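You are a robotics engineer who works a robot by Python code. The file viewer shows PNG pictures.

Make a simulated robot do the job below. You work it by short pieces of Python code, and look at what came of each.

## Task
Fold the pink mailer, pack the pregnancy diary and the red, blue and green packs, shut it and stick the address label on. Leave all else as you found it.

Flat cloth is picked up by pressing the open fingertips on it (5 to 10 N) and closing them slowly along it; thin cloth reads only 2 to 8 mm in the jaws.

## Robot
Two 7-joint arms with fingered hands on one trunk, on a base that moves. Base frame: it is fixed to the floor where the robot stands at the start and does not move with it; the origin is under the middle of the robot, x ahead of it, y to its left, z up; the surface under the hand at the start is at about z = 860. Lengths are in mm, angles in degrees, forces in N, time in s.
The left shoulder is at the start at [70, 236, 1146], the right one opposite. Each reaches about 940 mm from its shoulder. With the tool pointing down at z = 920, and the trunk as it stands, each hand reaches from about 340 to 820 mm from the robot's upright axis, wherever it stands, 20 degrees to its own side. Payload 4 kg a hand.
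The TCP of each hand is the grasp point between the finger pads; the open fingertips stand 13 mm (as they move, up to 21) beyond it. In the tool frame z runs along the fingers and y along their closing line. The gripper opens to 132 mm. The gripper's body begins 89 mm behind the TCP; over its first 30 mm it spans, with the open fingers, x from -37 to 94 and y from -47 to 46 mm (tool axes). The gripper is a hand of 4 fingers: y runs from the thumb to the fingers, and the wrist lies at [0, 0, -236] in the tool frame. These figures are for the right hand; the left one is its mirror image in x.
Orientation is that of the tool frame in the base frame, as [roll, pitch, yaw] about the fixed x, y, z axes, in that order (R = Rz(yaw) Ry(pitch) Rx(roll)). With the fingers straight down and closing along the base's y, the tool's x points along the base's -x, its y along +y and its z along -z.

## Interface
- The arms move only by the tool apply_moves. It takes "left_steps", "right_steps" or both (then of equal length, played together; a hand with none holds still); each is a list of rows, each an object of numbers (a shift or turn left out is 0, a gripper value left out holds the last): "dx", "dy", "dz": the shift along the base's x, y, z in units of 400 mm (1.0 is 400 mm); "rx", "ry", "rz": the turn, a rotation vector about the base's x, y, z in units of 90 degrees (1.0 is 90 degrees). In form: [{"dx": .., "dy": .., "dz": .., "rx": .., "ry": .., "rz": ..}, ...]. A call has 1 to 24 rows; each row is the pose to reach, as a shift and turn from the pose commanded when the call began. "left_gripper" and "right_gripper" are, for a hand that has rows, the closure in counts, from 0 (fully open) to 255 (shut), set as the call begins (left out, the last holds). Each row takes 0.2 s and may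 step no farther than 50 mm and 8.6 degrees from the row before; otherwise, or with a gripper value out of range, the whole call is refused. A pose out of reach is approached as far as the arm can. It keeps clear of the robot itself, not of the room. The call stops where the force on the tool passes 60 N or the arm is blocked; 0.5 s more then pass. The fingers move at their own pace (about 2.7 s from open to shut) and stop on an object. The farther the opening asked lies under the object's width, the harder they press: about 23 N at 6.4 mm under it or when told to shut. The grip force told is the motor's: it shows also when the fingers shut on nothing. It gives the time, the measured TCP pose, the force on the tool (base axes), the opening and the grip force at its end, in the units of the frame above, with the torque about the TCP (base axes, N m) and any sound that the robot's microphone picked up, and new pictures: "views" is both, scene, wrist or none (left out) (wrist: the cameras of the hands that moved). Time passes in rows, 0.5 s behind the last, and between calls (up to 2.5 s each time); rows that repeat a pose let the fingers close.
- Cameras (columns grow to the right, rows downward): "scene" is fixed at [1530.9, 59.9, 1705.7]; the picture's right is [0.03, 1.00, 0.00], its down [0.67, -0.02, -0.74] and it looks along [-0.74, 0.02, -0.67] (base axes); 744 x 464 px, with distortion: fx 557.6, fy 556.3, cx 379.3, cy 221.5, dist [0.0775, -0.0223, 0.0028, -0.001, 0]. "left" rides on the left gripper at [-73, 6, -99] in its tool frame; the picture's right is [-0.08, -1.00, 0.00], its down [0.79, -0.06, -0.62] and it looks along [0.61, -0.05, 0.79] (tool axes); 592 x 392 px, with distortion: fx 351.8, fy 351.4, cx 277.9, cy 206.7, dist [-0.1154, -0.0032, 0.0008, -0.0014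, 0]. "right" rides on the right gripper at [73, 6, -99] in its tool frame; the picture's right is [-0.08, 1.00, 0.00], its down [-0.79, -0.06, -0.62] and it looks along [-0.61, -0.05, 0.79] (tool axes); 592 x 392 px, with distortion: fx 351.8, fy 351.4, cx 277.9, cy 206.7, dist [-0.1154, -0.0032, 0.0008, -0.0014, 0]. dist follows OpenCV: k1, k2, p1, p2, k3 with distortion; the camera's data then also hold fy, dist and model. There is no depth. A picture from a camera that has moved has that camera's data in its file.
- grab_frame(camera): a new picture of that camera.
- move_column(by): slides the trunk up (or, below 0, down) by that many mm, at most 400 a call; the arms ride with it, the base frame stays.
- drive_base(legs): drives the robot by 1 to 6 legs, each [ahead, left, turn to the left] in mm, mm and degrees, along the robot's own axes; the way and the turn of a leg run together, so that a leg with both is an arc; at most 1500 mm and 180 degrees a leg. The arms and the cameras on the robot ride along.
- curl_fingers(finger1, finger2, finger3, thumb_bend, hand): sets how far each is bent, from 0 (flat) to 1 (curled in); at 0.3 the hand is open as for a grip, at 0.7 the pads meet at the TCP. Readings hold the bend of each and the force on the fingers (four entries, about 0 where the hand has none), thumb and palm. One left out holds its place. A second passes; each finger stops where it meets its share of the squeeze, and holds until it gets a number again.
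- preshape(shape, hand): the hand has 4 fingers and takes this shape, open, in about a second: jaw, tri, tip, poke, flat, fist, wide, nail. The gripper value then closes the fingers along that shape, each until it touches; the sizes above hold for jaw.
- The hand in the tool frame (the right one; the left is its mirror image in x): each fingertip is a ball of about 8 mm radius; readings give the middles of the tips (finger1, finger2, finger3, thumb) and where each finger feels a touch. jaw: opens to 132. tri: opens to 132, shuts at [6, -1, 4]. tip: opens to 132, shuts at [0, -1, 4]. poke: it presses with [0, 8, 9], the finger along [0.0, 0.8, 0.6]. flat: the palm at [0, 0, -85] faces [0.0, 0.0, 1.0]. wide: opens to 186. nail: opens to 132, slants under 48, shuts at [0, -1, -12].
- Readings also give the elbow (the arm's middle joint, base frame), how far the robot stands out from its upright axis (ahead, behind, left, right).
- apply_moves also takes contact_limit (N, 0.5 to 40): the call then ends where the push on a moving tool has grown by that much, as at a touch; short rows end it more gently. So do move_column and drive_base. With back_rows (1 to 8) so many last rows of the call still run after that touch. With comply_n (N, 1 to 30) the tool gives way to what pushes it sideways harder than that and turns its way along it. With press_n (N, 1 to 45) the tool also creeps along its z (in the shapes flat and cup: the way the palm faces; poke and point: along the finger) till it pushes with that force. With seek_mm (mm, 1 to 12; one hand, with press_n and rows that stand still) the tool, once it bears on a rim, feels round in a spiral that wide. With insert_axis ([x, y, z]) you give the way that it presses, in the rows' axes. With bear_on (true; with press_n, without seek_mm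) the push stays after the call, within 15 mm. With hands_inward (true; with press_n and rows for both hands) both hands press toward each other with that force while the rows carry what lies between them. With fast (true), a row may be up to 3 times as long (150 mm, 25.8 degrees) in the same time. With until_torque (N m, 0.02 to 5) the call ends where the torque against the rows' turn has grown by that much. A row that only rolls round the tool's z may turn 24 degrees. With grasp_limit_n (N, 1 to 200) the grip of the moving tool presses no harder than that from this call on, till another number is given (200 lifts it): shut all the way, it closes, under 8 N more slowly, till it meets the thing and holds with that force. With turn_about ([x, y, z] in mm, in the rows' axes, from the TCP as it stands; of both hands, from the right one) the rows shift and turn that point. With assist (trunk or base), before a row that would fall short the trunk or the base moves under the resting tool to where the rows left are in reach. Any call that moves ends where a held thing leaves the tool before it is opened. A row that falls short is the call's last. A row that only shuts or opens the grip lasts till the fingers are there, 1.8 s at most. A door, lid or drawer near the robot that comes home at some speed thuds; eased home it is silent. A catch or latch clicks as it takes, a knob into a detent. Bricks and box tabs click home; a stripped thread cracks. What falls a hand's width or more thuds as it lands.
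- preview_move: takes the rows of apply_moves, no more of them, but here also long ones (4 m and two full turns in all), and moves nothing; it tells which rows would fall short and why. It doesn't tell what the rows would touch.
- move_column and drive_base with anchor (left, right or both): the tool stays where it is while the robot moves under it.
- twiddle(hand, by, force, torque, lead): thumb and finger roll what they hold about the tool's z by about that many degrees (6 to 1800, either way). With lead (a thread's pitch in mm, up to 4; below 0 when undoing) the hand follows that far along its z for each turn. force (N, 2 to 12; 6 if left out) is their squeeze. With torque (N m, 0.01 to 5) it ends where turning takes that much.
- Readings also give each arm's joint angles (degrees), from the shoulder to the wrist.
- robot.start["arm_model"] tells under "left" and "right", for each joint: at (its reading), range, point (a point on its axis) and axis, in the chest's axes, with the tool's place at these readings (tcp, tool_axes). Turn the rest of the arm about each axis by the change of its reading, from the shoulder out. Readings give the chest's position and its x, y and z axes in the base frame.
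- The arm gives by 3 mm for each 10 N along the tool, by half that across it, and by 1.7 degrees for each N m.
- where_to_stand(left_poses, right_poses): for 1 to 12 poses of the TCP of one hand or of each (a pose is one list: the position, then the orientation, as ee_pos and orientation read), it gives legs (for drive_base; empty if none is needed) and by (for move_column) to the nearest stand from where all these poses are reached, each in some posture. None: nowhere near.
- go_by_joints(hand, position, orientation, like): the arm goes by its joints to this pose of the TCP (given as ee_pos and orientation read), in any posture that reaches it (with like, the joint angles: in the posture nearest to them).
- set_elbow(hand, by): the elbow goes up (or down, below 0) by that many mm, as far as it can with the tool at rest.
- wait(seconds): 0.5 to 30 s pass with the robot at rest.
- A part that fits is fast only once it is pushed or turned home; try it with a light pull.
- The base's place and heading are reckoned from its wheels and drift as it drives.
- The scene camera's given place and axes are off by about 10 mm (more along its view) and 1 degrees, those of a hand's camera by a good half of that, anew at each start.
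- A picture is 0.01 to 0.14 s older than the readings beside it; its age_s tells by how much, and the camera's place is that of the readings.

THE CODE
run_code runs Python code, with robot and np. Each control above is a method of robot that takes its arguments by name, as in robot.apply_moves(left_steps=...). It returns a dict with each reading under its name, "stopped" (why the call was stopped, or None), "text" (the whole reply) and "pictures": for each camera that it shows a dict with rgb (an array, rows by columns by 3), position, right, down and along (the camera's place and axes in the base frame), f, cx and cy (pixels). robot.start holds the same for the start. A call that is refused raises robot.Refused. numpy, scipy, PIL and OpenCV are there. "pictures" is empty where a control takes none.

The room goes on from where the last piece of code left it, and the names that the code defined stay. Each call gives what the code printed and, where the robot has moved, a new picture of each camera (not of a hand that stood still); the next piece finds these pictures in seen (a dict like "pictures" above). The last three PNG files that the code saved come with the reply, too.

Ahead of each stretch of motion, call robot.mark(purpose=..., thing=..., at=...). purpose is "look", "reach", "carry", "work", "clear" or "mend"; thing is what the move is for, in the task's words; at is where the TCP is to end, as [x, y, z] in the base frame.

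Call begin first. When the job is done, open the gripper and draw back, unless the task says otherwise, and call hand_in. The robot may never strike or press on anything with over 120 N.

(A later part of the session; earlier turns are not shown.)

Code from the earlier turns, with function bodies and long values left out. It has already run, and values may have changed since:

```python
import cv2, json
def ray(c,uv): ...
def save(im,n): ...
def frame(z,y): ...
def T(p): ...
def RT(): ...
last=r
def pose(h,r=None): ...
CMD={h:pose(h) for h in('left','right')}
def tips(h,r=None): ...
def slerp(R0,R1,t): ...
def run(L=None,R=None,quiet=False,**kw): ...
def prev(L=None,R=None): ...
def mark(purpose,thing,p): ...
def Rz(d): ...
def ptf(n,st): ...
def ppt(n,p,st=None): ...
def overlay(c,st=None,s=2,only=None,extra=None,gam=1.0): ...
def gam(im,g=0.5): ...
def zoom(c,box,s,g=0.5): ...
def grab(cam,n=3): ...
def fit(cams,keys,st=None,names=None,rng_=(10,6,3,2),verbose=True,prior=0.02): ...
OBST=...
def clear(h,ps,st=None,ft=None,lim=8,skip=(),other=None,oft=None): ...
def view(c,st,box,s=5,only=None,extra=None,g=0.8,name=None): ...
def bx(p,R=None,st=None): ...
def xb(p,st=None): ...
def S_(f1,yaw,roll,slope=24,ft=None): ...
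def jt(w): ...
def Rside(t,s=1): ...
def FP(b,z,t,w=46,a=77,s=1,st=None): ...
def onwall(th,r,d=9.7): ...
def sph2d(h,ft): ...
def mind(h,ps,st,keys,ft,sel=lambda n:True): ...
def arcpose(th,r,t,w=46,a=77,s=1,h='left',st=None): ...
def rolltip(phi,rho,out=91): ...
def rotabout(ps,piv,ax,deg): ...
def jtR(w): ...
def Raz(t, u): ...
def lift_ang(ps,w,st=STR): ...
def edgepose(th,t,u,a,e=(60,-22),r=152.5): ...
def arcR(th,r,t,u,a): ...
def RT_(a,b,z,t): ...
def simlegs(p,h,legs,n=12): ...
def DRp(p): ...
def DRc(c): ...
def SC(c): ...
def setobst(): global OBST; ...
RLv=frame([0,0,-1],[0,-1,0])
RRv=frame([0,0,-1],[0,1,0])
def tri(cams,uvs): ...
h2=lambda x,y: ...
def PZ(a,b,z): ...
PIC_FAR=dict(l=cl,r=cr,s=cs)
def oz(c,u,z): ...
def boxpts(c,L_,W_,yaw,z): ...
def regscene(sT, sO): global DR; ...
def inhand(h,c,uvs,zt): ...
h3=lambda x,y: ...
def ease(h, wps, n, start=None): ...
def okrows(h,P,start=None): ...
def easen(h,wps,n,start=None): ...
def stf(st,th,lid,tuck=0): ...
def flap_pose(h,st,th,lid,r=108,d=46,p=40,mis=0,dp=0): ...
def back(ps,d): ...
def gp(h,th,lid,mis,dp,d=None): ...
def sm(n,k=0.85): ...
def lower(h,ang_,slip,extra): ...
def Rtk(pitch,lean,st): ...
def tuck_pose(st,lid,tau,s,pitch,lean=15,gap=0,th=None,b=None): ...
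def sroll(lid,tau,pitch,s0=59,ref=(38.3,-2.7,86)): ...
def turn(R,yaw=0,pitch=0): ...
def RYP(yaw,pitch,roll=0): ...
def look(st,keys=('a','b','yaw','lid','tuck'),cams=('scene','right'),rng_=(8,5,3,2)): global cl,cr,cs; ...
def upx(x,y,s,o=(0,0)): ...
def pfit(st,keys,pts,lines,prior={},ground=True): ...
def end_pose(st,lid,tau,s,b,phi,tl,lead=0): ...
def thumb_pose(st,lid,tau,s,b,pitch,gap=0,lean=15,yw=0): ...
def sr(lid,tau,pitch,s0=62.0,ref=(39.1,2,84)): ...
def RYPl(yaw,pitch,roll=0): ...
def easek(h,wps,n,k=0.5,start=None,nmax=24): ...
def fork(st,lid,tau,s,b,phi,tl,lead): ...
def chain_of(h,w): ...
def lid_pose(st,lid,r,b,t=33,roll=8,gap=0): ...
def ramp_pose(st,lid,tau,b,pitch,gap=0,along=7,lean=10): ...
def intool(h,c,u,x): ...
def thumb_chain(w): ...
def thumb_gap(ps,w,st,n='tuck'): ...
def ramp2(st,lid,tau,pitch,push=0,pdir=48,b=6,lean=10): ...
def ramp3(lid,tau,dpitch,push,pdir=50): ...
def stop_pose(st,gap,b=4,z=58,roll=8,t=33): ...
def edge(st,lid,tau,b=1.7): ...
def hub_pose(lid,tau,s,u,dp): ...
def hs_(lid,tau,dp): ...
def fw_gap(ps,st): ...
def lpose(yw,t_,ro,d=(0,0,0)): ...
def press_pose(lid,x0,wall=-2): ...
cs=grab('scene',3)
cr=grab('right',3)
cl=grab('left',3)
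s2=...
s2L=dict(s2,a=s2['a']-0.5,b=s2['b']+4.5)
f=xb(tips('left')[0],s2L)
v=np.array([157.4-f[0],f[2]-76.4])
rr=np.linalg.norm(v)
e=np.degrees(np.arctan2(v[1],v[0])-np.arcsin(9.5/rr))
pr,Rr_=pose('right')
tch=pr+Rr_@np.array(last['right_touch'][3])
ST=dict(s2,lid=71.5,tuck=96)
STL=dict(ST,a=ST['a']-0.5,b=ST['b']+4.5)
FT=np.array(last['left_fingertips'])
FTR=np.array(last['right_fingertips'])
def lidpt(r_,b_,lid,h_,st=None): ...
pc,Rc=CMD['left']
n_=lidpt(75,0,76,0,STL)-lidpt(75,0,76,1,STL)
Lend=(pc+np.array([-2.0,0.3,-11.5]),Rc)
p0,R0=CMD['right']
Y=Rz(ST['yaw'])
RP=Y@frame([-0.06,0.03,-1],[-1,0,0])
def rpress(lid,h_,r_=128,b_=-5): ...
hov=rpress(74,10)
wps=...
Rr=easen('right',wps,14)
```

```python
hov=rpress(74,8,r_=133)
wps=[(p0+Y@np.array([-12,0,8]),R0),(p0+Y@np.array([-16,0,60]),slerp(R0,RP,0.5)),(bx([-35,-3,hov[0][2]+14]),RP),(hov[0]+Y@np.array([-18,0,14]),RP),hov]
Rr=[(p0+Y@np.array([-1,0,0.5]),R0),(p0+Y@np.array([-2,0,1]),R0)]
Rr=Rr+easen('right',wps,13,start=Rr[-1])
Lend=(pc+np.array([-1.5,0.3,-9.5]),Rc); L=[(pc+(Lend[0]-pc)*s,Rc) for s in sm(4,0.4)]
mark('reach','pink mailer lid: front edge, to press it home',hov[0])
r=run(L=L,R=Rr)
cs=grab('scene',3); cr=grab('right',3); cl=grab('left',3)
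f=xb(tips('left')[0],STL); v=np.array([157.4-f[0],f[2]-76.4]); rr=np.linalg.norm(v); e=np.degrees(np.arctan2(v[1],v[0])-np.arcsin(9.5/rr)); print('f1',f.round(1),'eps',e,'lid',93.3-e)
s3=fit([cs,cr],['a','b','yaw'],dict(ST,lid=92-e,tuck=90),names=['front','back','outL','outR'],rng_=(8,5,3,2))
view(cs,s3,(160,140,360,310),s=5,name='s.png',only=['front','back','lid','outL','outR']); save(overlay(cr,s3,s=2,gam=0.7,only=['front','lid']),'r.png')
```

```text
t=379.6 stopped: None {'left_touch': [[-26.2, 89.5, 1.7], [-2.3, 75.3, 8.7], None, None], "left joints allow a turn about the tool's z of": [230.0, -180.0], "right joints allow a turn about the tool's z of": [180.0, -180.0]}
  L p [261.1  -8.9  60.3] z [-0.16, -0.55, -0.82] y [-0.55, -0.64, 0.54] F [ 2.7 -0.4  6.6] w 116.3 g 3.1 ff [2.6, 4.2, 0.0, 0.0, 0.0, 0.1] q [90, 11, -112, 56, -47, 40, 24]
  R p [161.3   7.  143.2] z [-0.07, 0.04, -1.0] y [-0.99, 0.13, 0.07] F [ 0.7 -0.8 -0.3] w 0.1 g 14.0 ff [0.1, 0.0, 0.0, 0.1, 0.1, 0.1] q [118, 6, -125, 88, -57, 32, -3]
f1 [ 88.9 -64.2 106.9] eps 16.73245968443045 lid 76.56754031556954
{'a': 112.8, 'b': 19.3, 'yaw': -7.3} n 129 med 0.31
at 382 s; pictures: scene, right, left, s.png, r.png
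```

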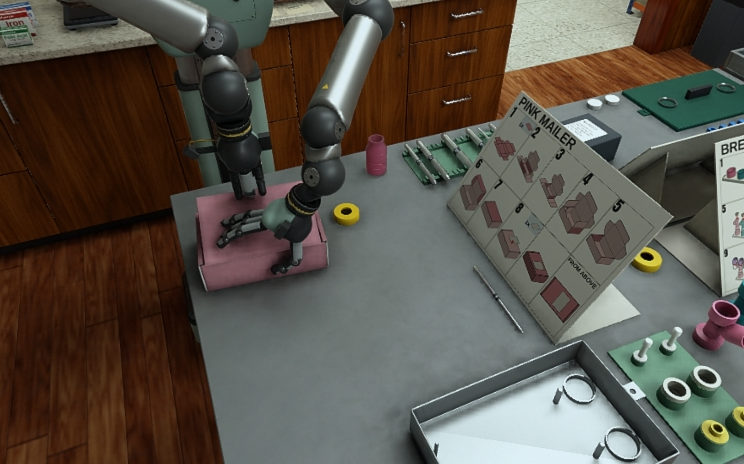

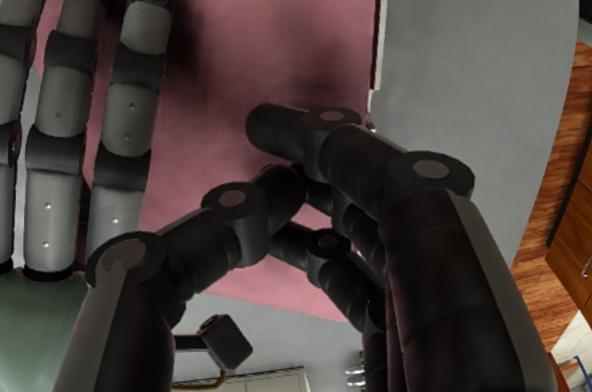

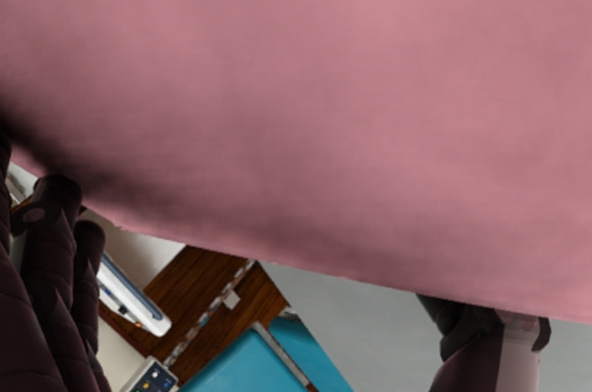

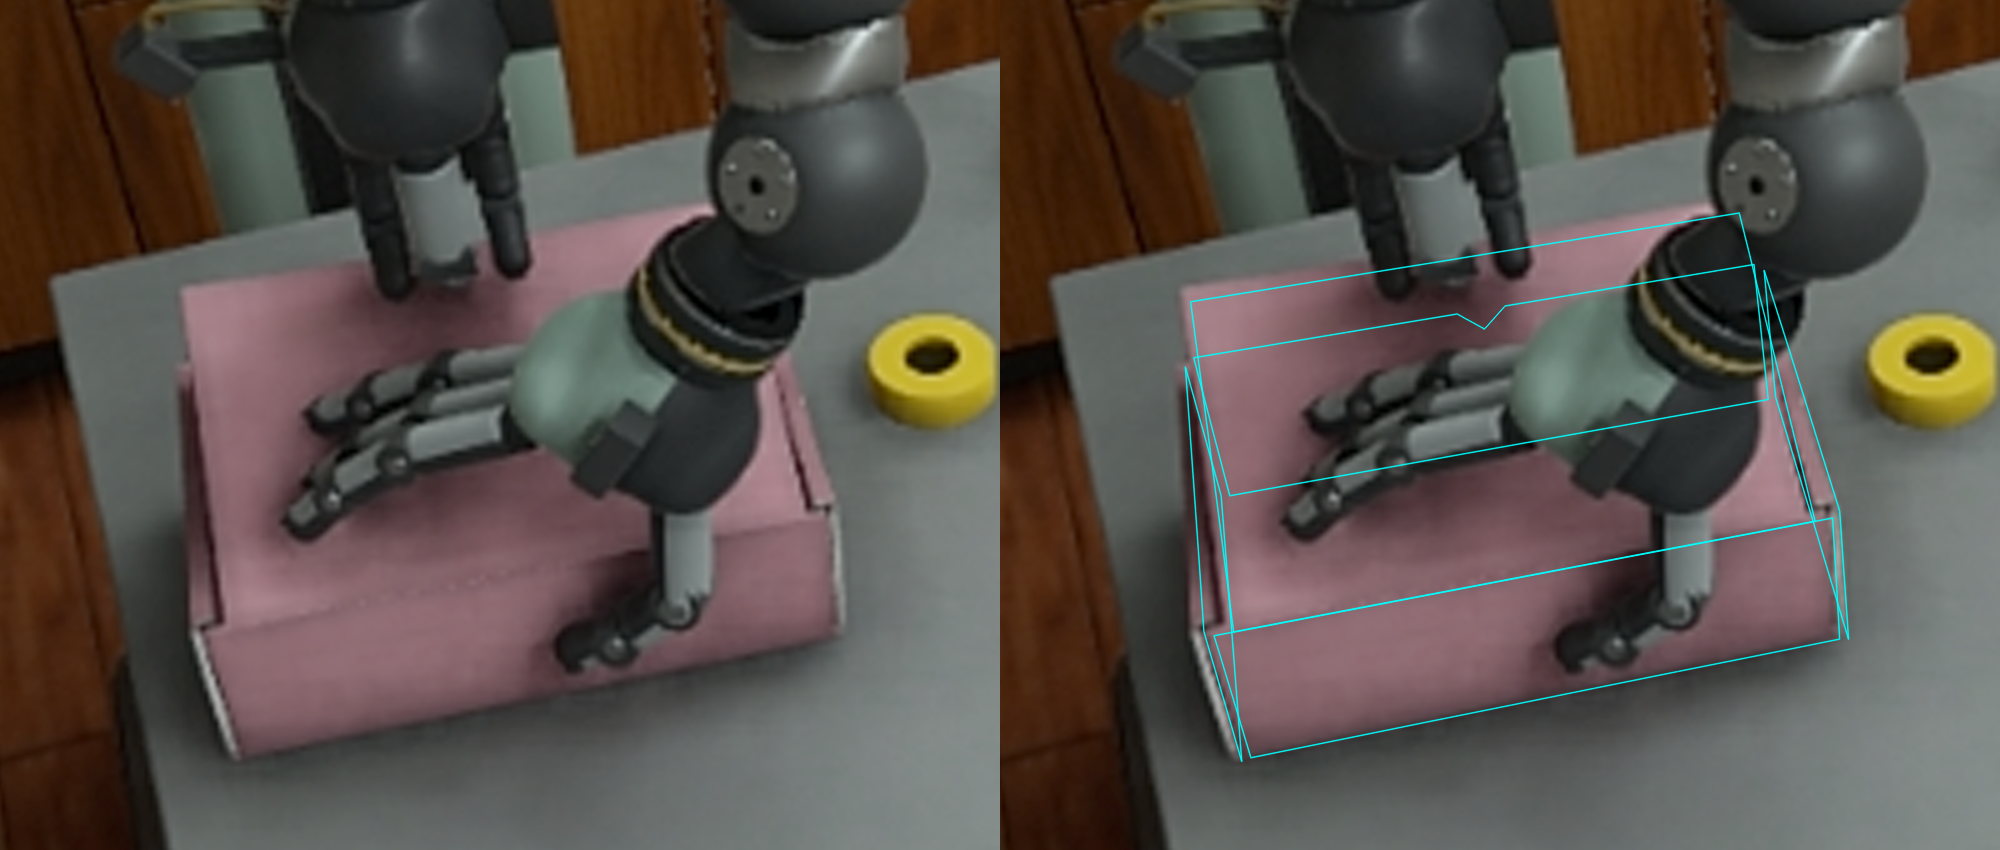

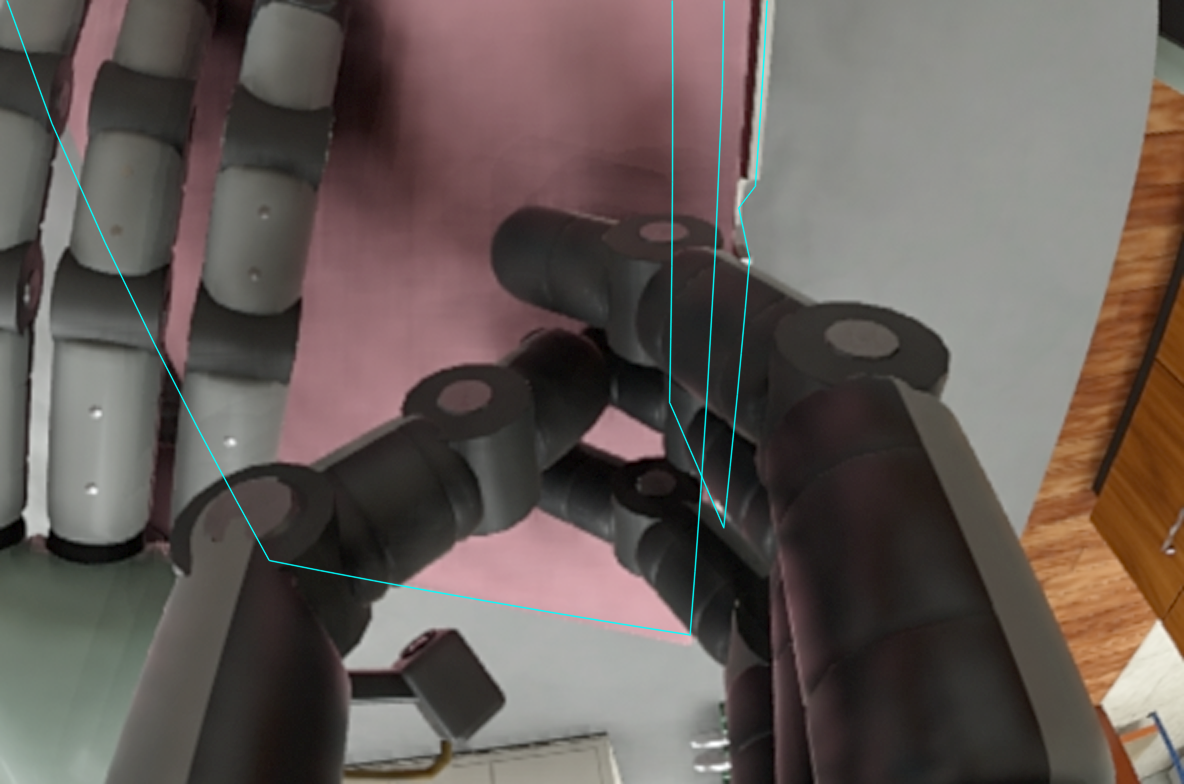

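```python
ST=dict(s3,lid=74,tuck=92); STL=dict(ST,a=ST['a']-0.5,b=ST['b']+4.5)
n=14; S=sm(n,0.5); Rr=[];L=[]; pc,Rc=CMD['left']; pr0=CMD['right'][0]
off=pr0-rpress(70.6,0,r_=133)[0]
for s in S:
    lid=70.6+s*(96.0-70.6); ps=rpress(lid,0,r_=133); Rr.append((ps[0]+off*max(0,1-3*s),ps[1]))
    u=np.clip((s-0.3)/0.7,0,1); u=u*u*(3-2*u); L.append((pc+np.array([8,4,24])*u,Rc))
print(off.round(1),[xb(p[0]).round(0).tolist() for p in Rr[::3]+Rr[-1:]])
mark('work','pink mailer lid: press it home',Rr[-1][0])
r=run(L=L,R=Rr,contact_limit=12)
cs=grab('scene',3); cr=grab('right',3); cl=grab('left',3)
f=xb(tips('right'),ST); print(f.round(1))
view(cs,dict(ST,lid=93.3,tuck=90),(160,140,360,310),s=5,name='s.png',only=['front','back','lid','outL','outR'])
```

```text
[ 0.  -0.8  0.4] [[50.0, -5.0, 142.0], [46.0, -5.0, 133.0], [41.0, -4.0, 116.0], [38.0, -4.0, 99.0], [37.0, -4.0, 89.0], [37.0, -4.0, 87.0]]
t=384.8 stopped: stopped in row 8 (left hand): the held thing left the tool; the commanded pose is now the measured one {'left_touch': [None, [-3.2, 69.6, 12.3], None, None], "left joints allow a turn about the tool's z of": [230.0, -180.0], "right joints allow a turn about the tool's z of": [180.0, -180.0], 'stopped in row 8 (left hand)': 'the held thing left the tool; the commanded pose is now the measured one'}
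  L p [260.6 -10.5  59.5] z [-0.16, -0.54, -0.83] y [-0.56, -0.64, 0.52] F [ 0.3 -0.2  0.2] w 111.7 g 0.2 ff [0.0, 0.7, 0.1, 0.1, 0.1, 0.0] q [90, 11, -113, 56, -47, 39, 24]
  R p [154.2   8.1 122.5] z [-0.07, 0.04, -1.0] y [-0.99, 0.13, 0.07] F [ 0.4  0.1 -0.4] w 0.1 g 14.0 ff [0.0, 0.1, 0.0, 0.1, 0.0, 0.0] q [116, 6, -125, 90, -56, 29, -2]
[[ 41.9 -28.4 119.6]
 [ 30.2  -6.5 115.5]
 [ 43.1  17.3 120.3]
 [ 41.4  -5.  122.4]]
at 388 s; pictures: scene, right, left, s.png
```

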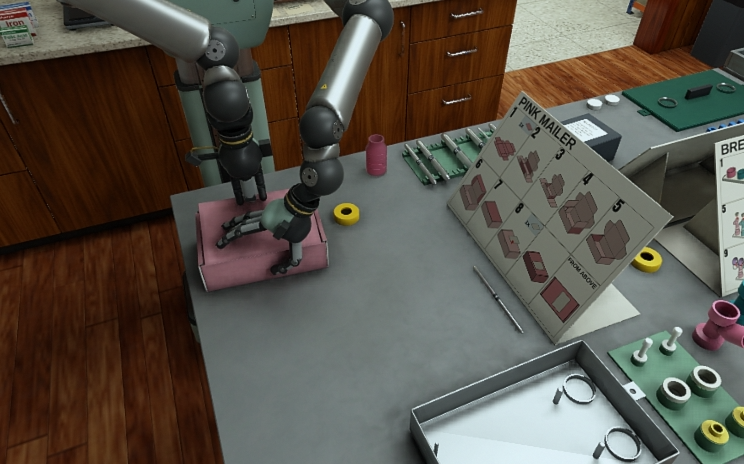

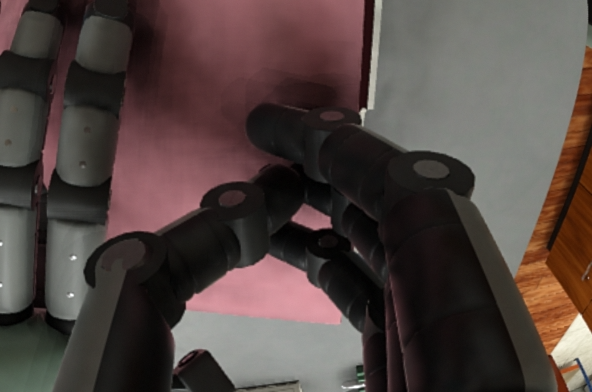

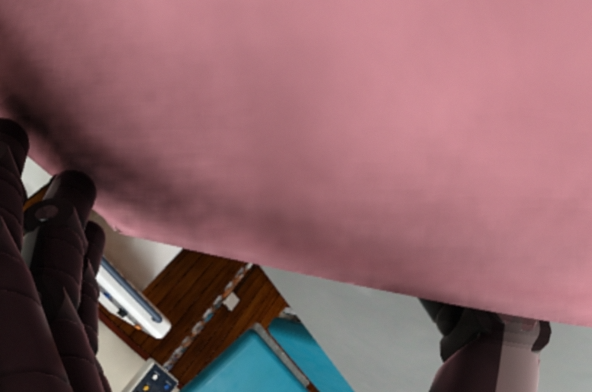

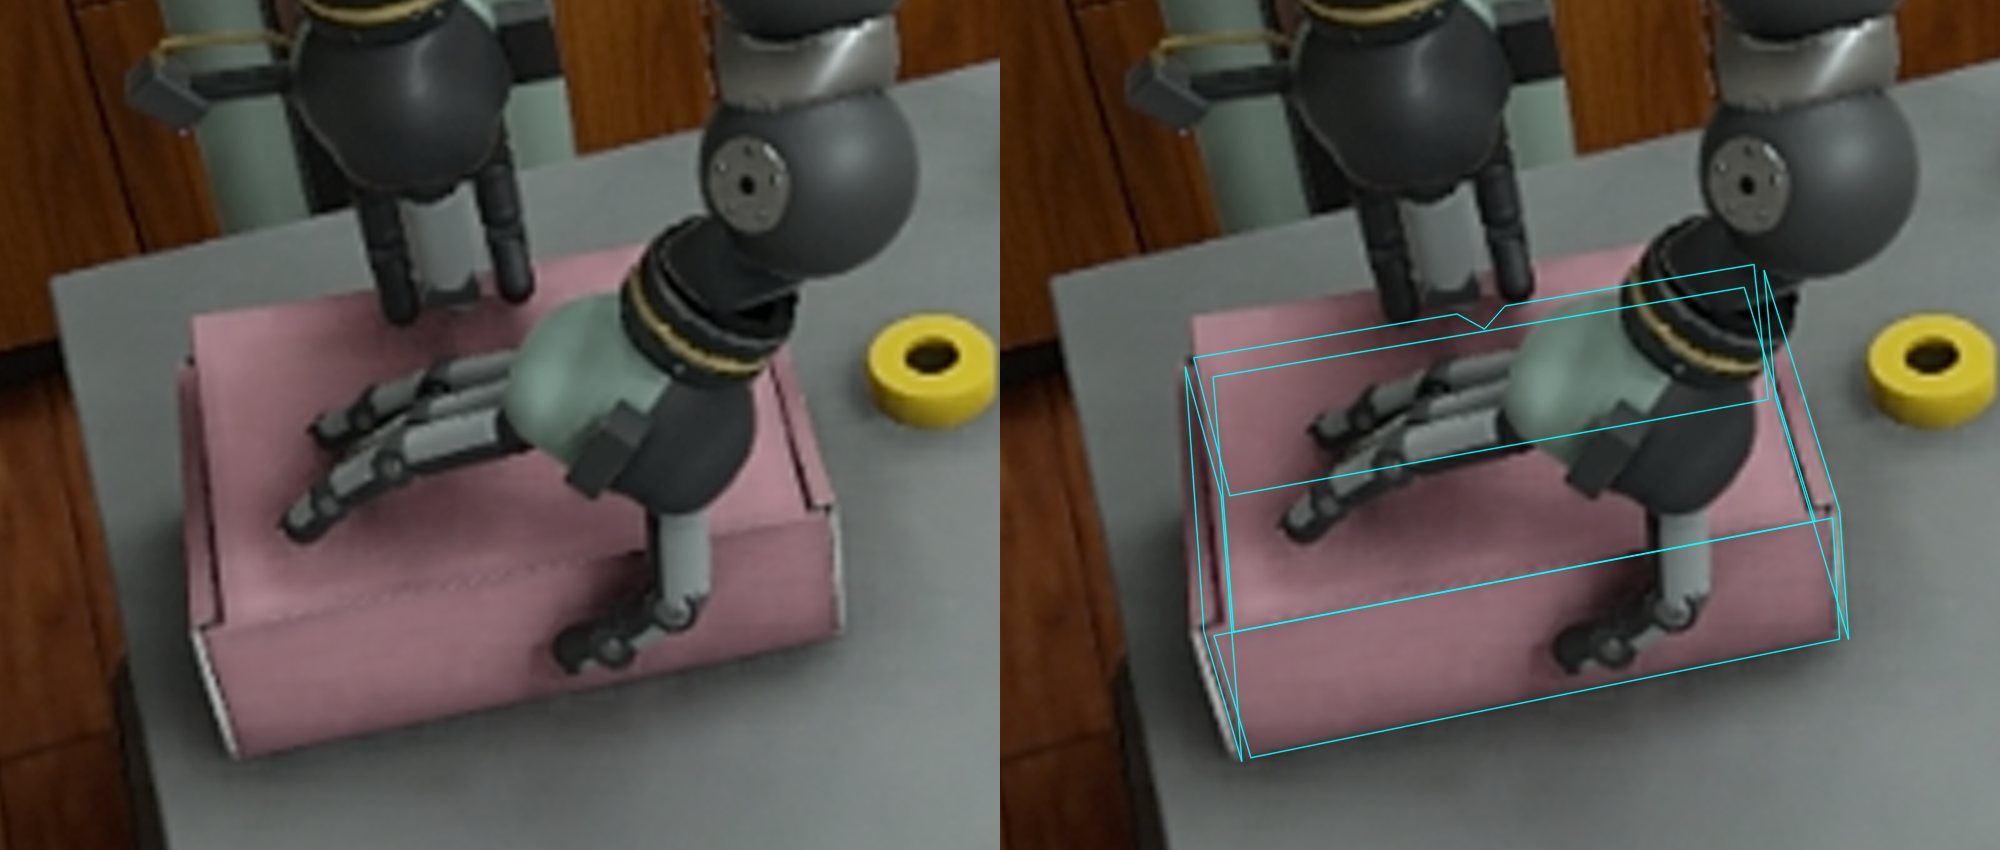

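```python
n=12; S=sm(n,0.5); Rr=[];L=[]; pc,Rc=CMD['left']; pr0=CMD['right'][0]
l0=80.2; off=pr0-rpress(l0,0,r_=133)[0]; print(off)
for s in S:
    lid=l0+s*(96.0-l0); ps=rpress(lid,0,r_=133); Rr.append((ps[0]+off*max(0,1-3*s),ps[1]))
    L.append((pc+np.array([6,8,36])*s,Rc))
mark('work','pink mailer lid: press it home',Rr[-1][0])
r=run(L=L,R=Rr,contact_limit=12,left_gripper=40)
cs=grab('scene',3); cr=grab('right',3); cl=grab('left',3)
f=xb(tips('right'),ST); print(f.round(1))
view(cs,dict(ST,lid=93.3,tuck=90),(160,140,360,310),s=5,name='s.png',only=['front','back','lid','outL','outR'])
```

```text
[-0.3 -1.4 -0.5]
t=391.4 stopped: None {"left joints allow a turn about the tool's z of": [230.0, -180.0], "right joints allow a turn about the tool's z of": [180.0, -180.0]}
  L p [267.3  -0.4  94.7] z [-0.15, -0.54, -0.83] y [-0.56, -0.64, 0.52] F [-0.3 -0.3  0. ] w 111.0 g 0.0 ff [0.0, 0.1, 0.0, 0.1, 0.0, 0.1] q [94, 12, -112, 57, -50, 41, 24]
  R p [148.2  12.1  88.4] z [-0.06, 0.04, -1.0] y [-0.99, 0.13, 0.06] F [-0.6  1.1  4. ] w 0.1 g 14.0 ff [0.1, 0.0, 0.0, 0.1, 0.0, 0.1] q [112, 6, -126, 90, -54, 25, -1]
[[ 35.5 -25.2  85.5]
 [ 23.8  -3.3  81.3]
 [ 36.7  20.5  86.2]
 [ 35.   -1.8  88.3]]
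at 394 s; pictures: scene, right, left, s.png
```

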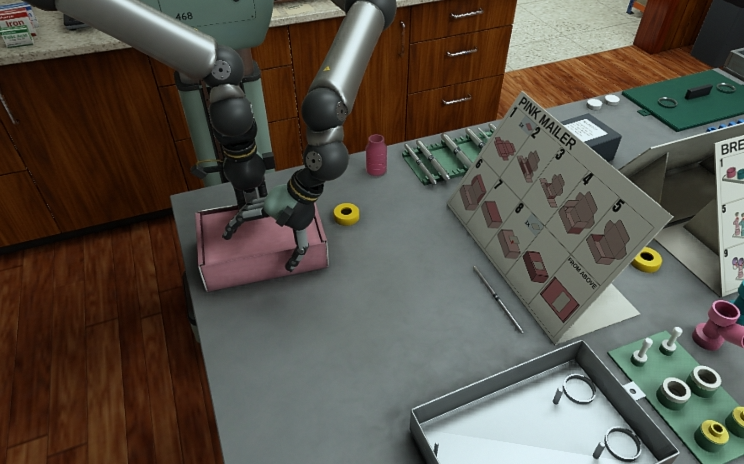

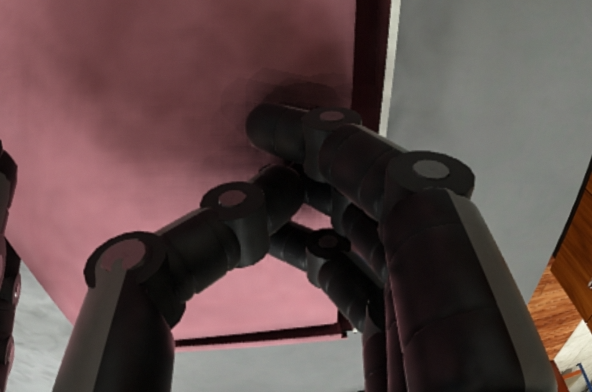

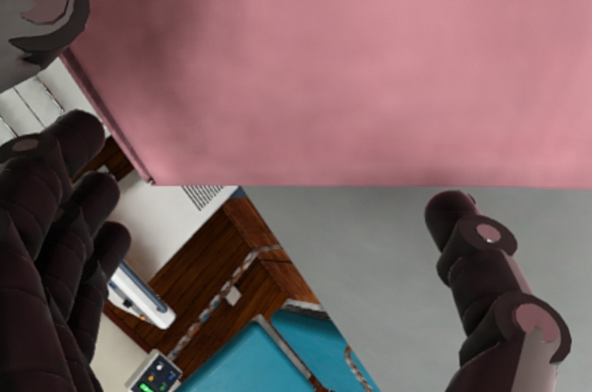

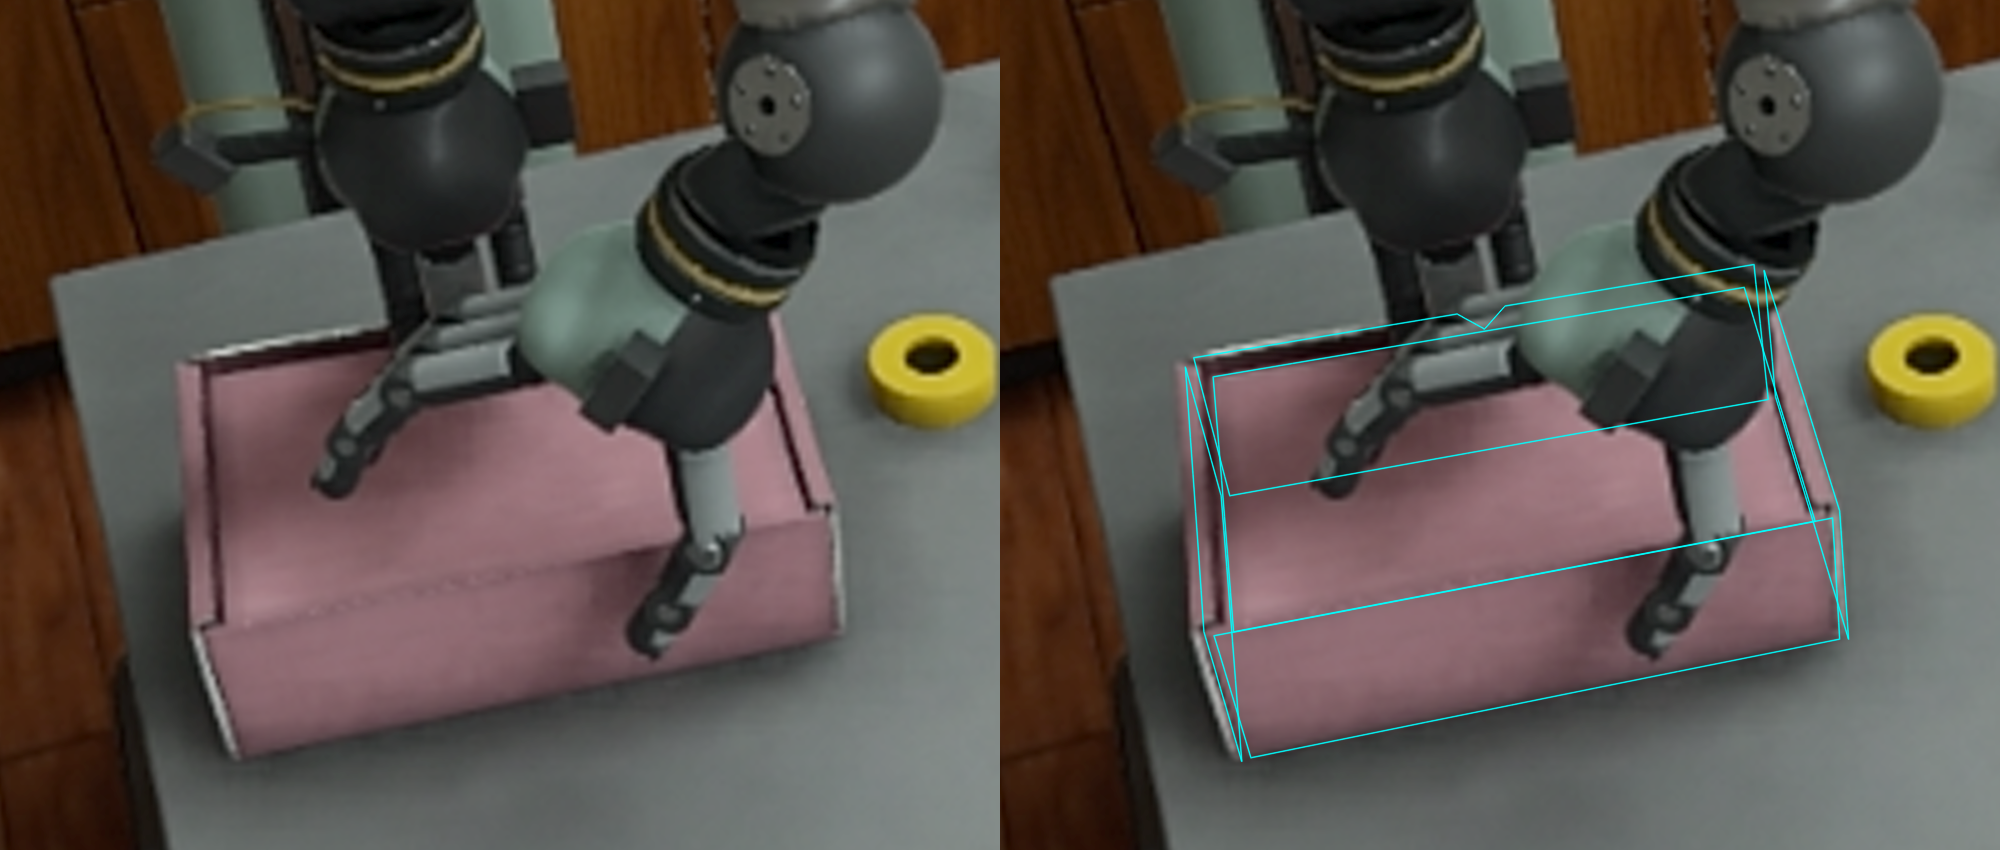

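```python
print(type(PIC_FAR), list(PIC_FAR.keys()) if isinstance(PIC_FAR,dict) else len(PIC_FAR))
for k,c in (PIC_FAR.items() if isinstance(PIC_FAR,dict) else enumerate(PIC_FAR)):
    print(k,T(c['position']).round(0),(RT().T@np.array(c['along'])).round(2),c['rgb'].shape)
for k in('left','right'):
    if k in PIC_FAR: save(gam(cv2.resize(PIC_FAR[k]['rgb'],None,fx=2.5,fy=2.5,interpolation=cv2.INTER_CUBIC),0.8),k+'_far.png')
save(zoom(cs,(440,70,700,360),4,0.9),'board.png')
```

```text
<class 'dict'> ['l', 'r', 's', 'r_low', 'l2', 'r2']
l [ -67. 1030.  292.] [ 0.6  0.  -0.8] (392, 592, 3)
r [-67. 765. 298.] [ 0.6 -0.1 -0.8] (392, 592, 3)
s [1047. -125.  846.] [-0.7  0.3 -0.7] (464, 744, 3)
r_low [-33. 816. 113.] [ 0.6 -0.1 -0.8] (392, 592, 3)
l2 [-41. 928. 263.] [ 0.6  0.  -0.8] (392, 592, 3)
r2 [-72. 698. 268.] [ 0.6 -0.1 -0.8] (392, 592, 3)
at 394 s; pictures: board.png
```

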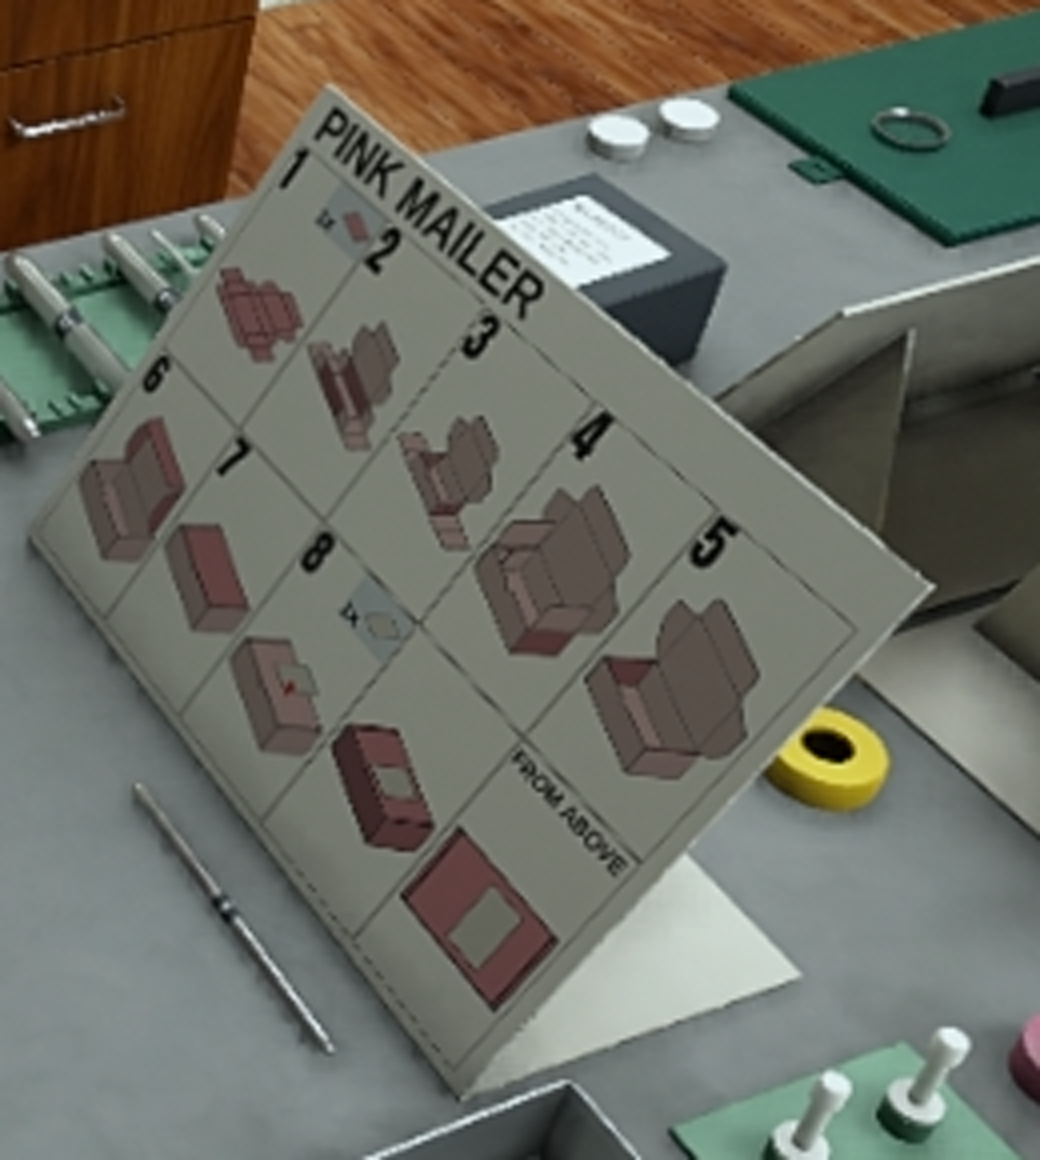

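```python
for k in('r','r2','r_low'):
    save(gam(cv2.resize(PIC_FAR[k]['rgb'],None,fx=2.5,fy=2.5,interpolation=cv2.INTER_CUBIC),0.85),k+'_far.png')
```

```text
at 394 s; pictures: r_far.png, r2_far.png, r_low_far.png
```

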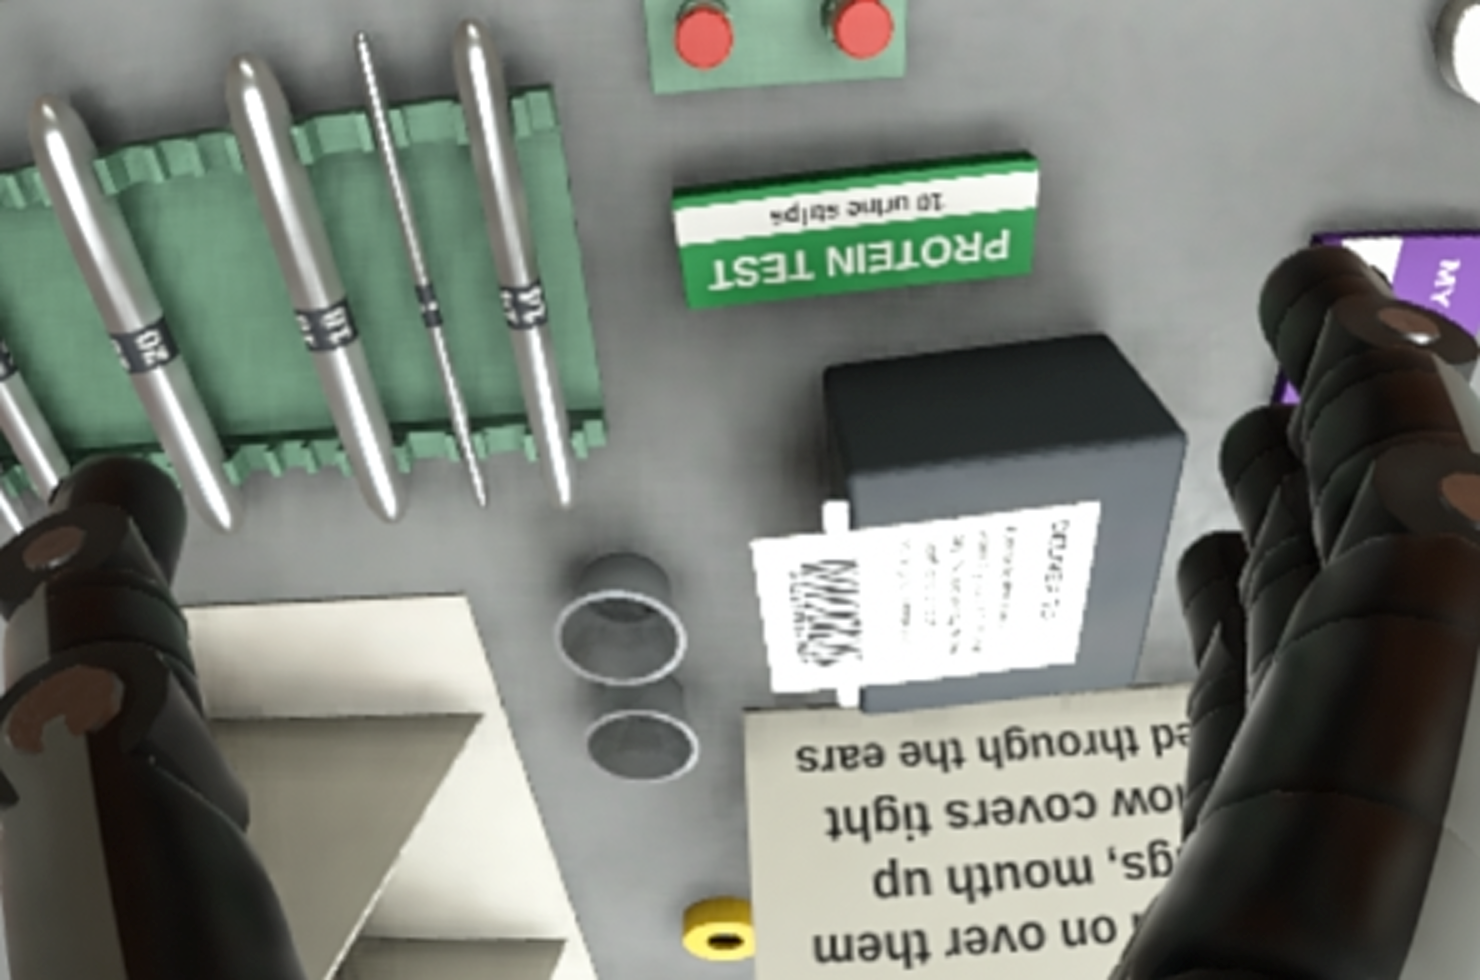

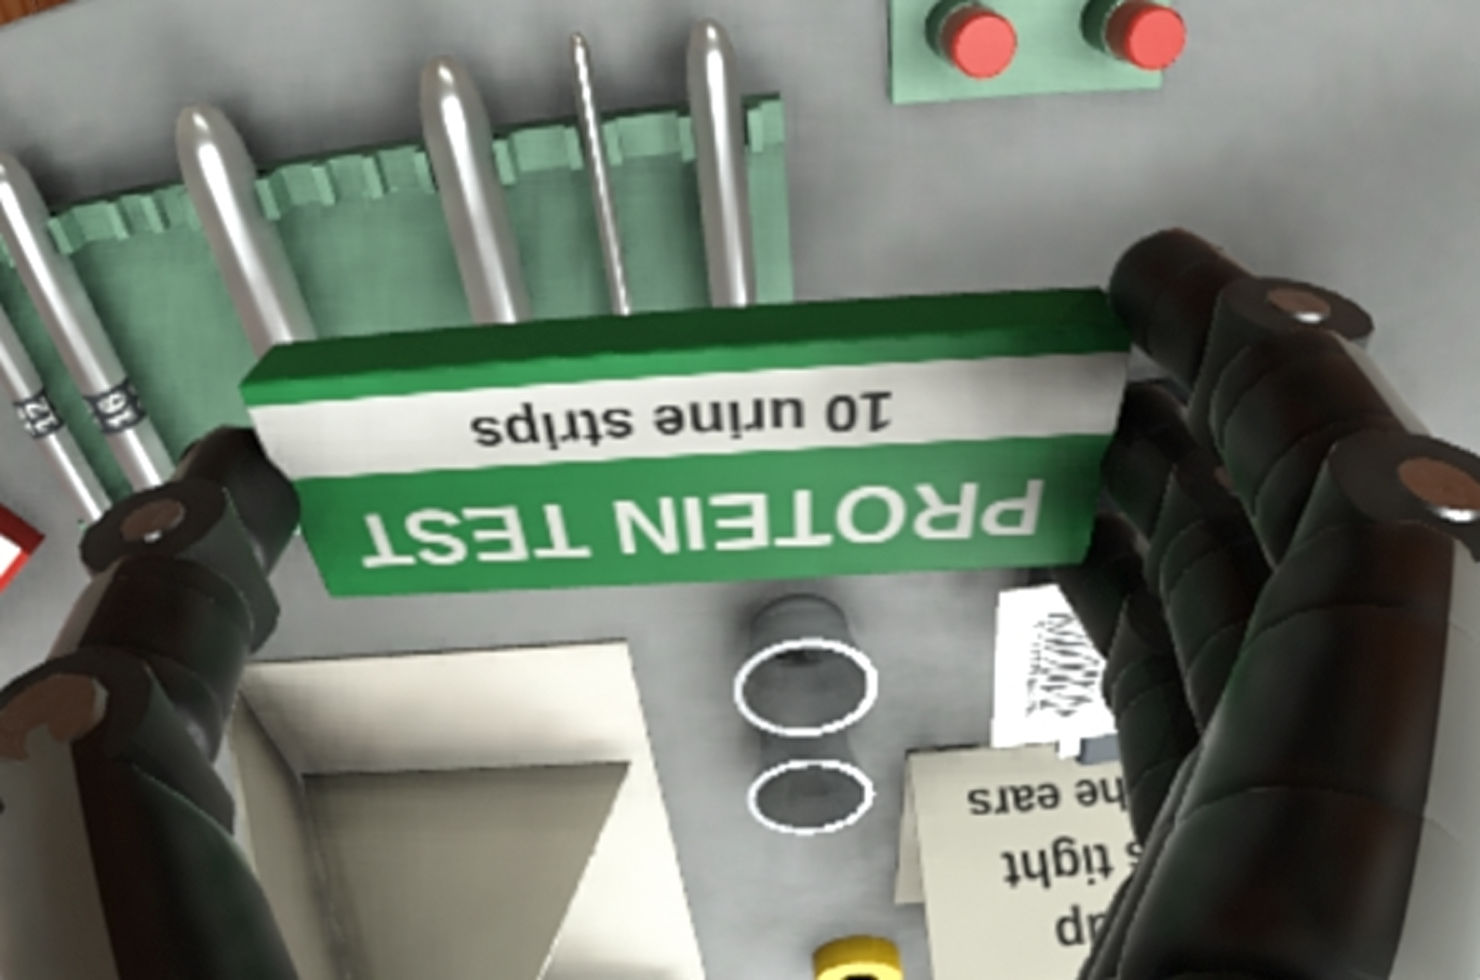

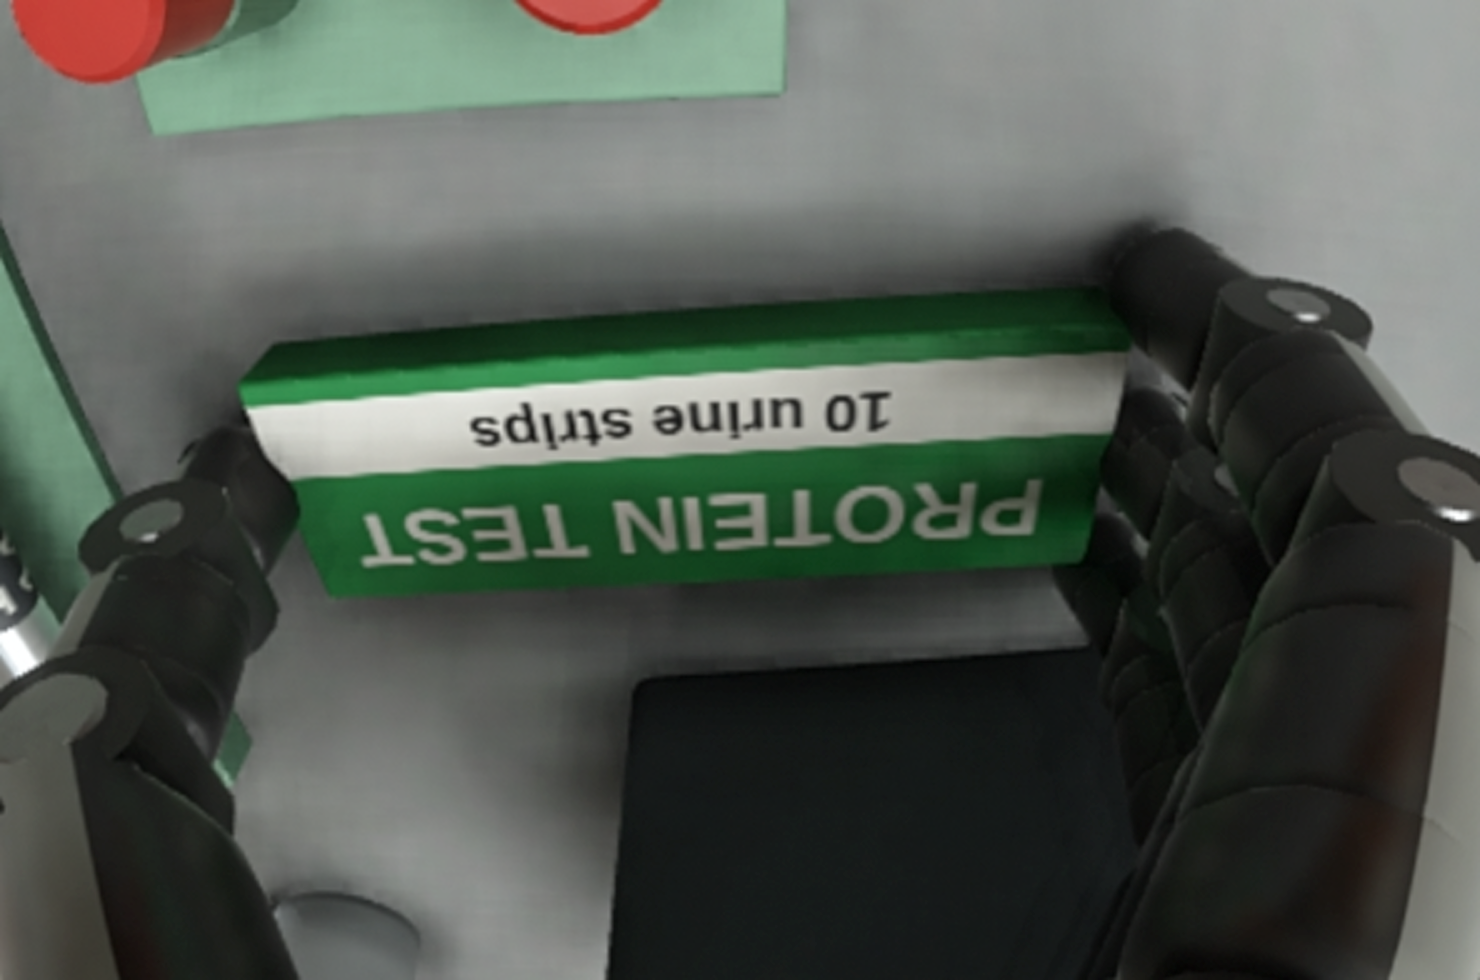

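```python
cS=grab('scene',8)
src=np.float32([upx(x,y,4,(440,70)) for x,y in[(330,84),(935,588),(461,1100),(28,541)]])
Wd,Hd=1800,1290
H_=cv2.getPerspectiveTransform(src,np.float32([[0,0],[Wd,0],[Wd,Hd],[0,Hd]]))
im=cv2.warpPerspective(cS['rgb'],H_,(Wd,Hd),flags=cv2.INTER_CUBIC); save(gam(im[640:1290,300:1800],0.7),'board.png')
print(RLv,RRv,OBST)
for u in[(0,252),(100,230),(170,215),(430,133),(500,118)]:
    d=ray(cS,np.array(u,float))[0]; p=np.array(cS['position']); print(u,T(p+d*(-p[2]/d[2])).round(0))
```

```text
[[ 1.  0.  0.]
 [ 0. -1.  0.]
 [ 0.  0. -1.]] [[-1.  0.  0.]
 [ 0.  1.  0.]
 [ 0.  0. -1.]] {'table': ([-80, -145, -40], [900, 1600, 1.5]), 'tape': ([116, 178, 0], [178, 240, 25]), 'bottle': ([-14, 309, 0], [46, 371, 107]), 'board': ([195, 420, 0], [640, 640, 265]), 'disp': ([88, 790, 0], [212, 910, 73]), 'label': ([112, 758, 68], [200, 884, 74]), 'rack': ([-60, 430, 0], [145, 713, 26]), 'pegs': ([-62, 740, 0], [-10, 822, 38]), 'cup': ([140, 668, 0], [270, 730, 55]), 'board2': ([280, 745, 0], [480, 1200, 270]), 'discs': ([-50, 1008, 0], [-3, 1115, 20]), 'gboard': ([-60, 1146, 0], [180, 1500, 18]), 'rod': ([208, 968, 0], [228, 1150, 14])}
(0, 252) [-1114.  -863.  -860.]
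(100, 230) [-1100.  -490.  -860.]
(170, 215) [-1087.  -202.  -860.]
(430, 133) [-1243.  1207.  -860.]
(500, 118) [-1228.  1648.  -860.]
at 398 s; pictures: board.png
```

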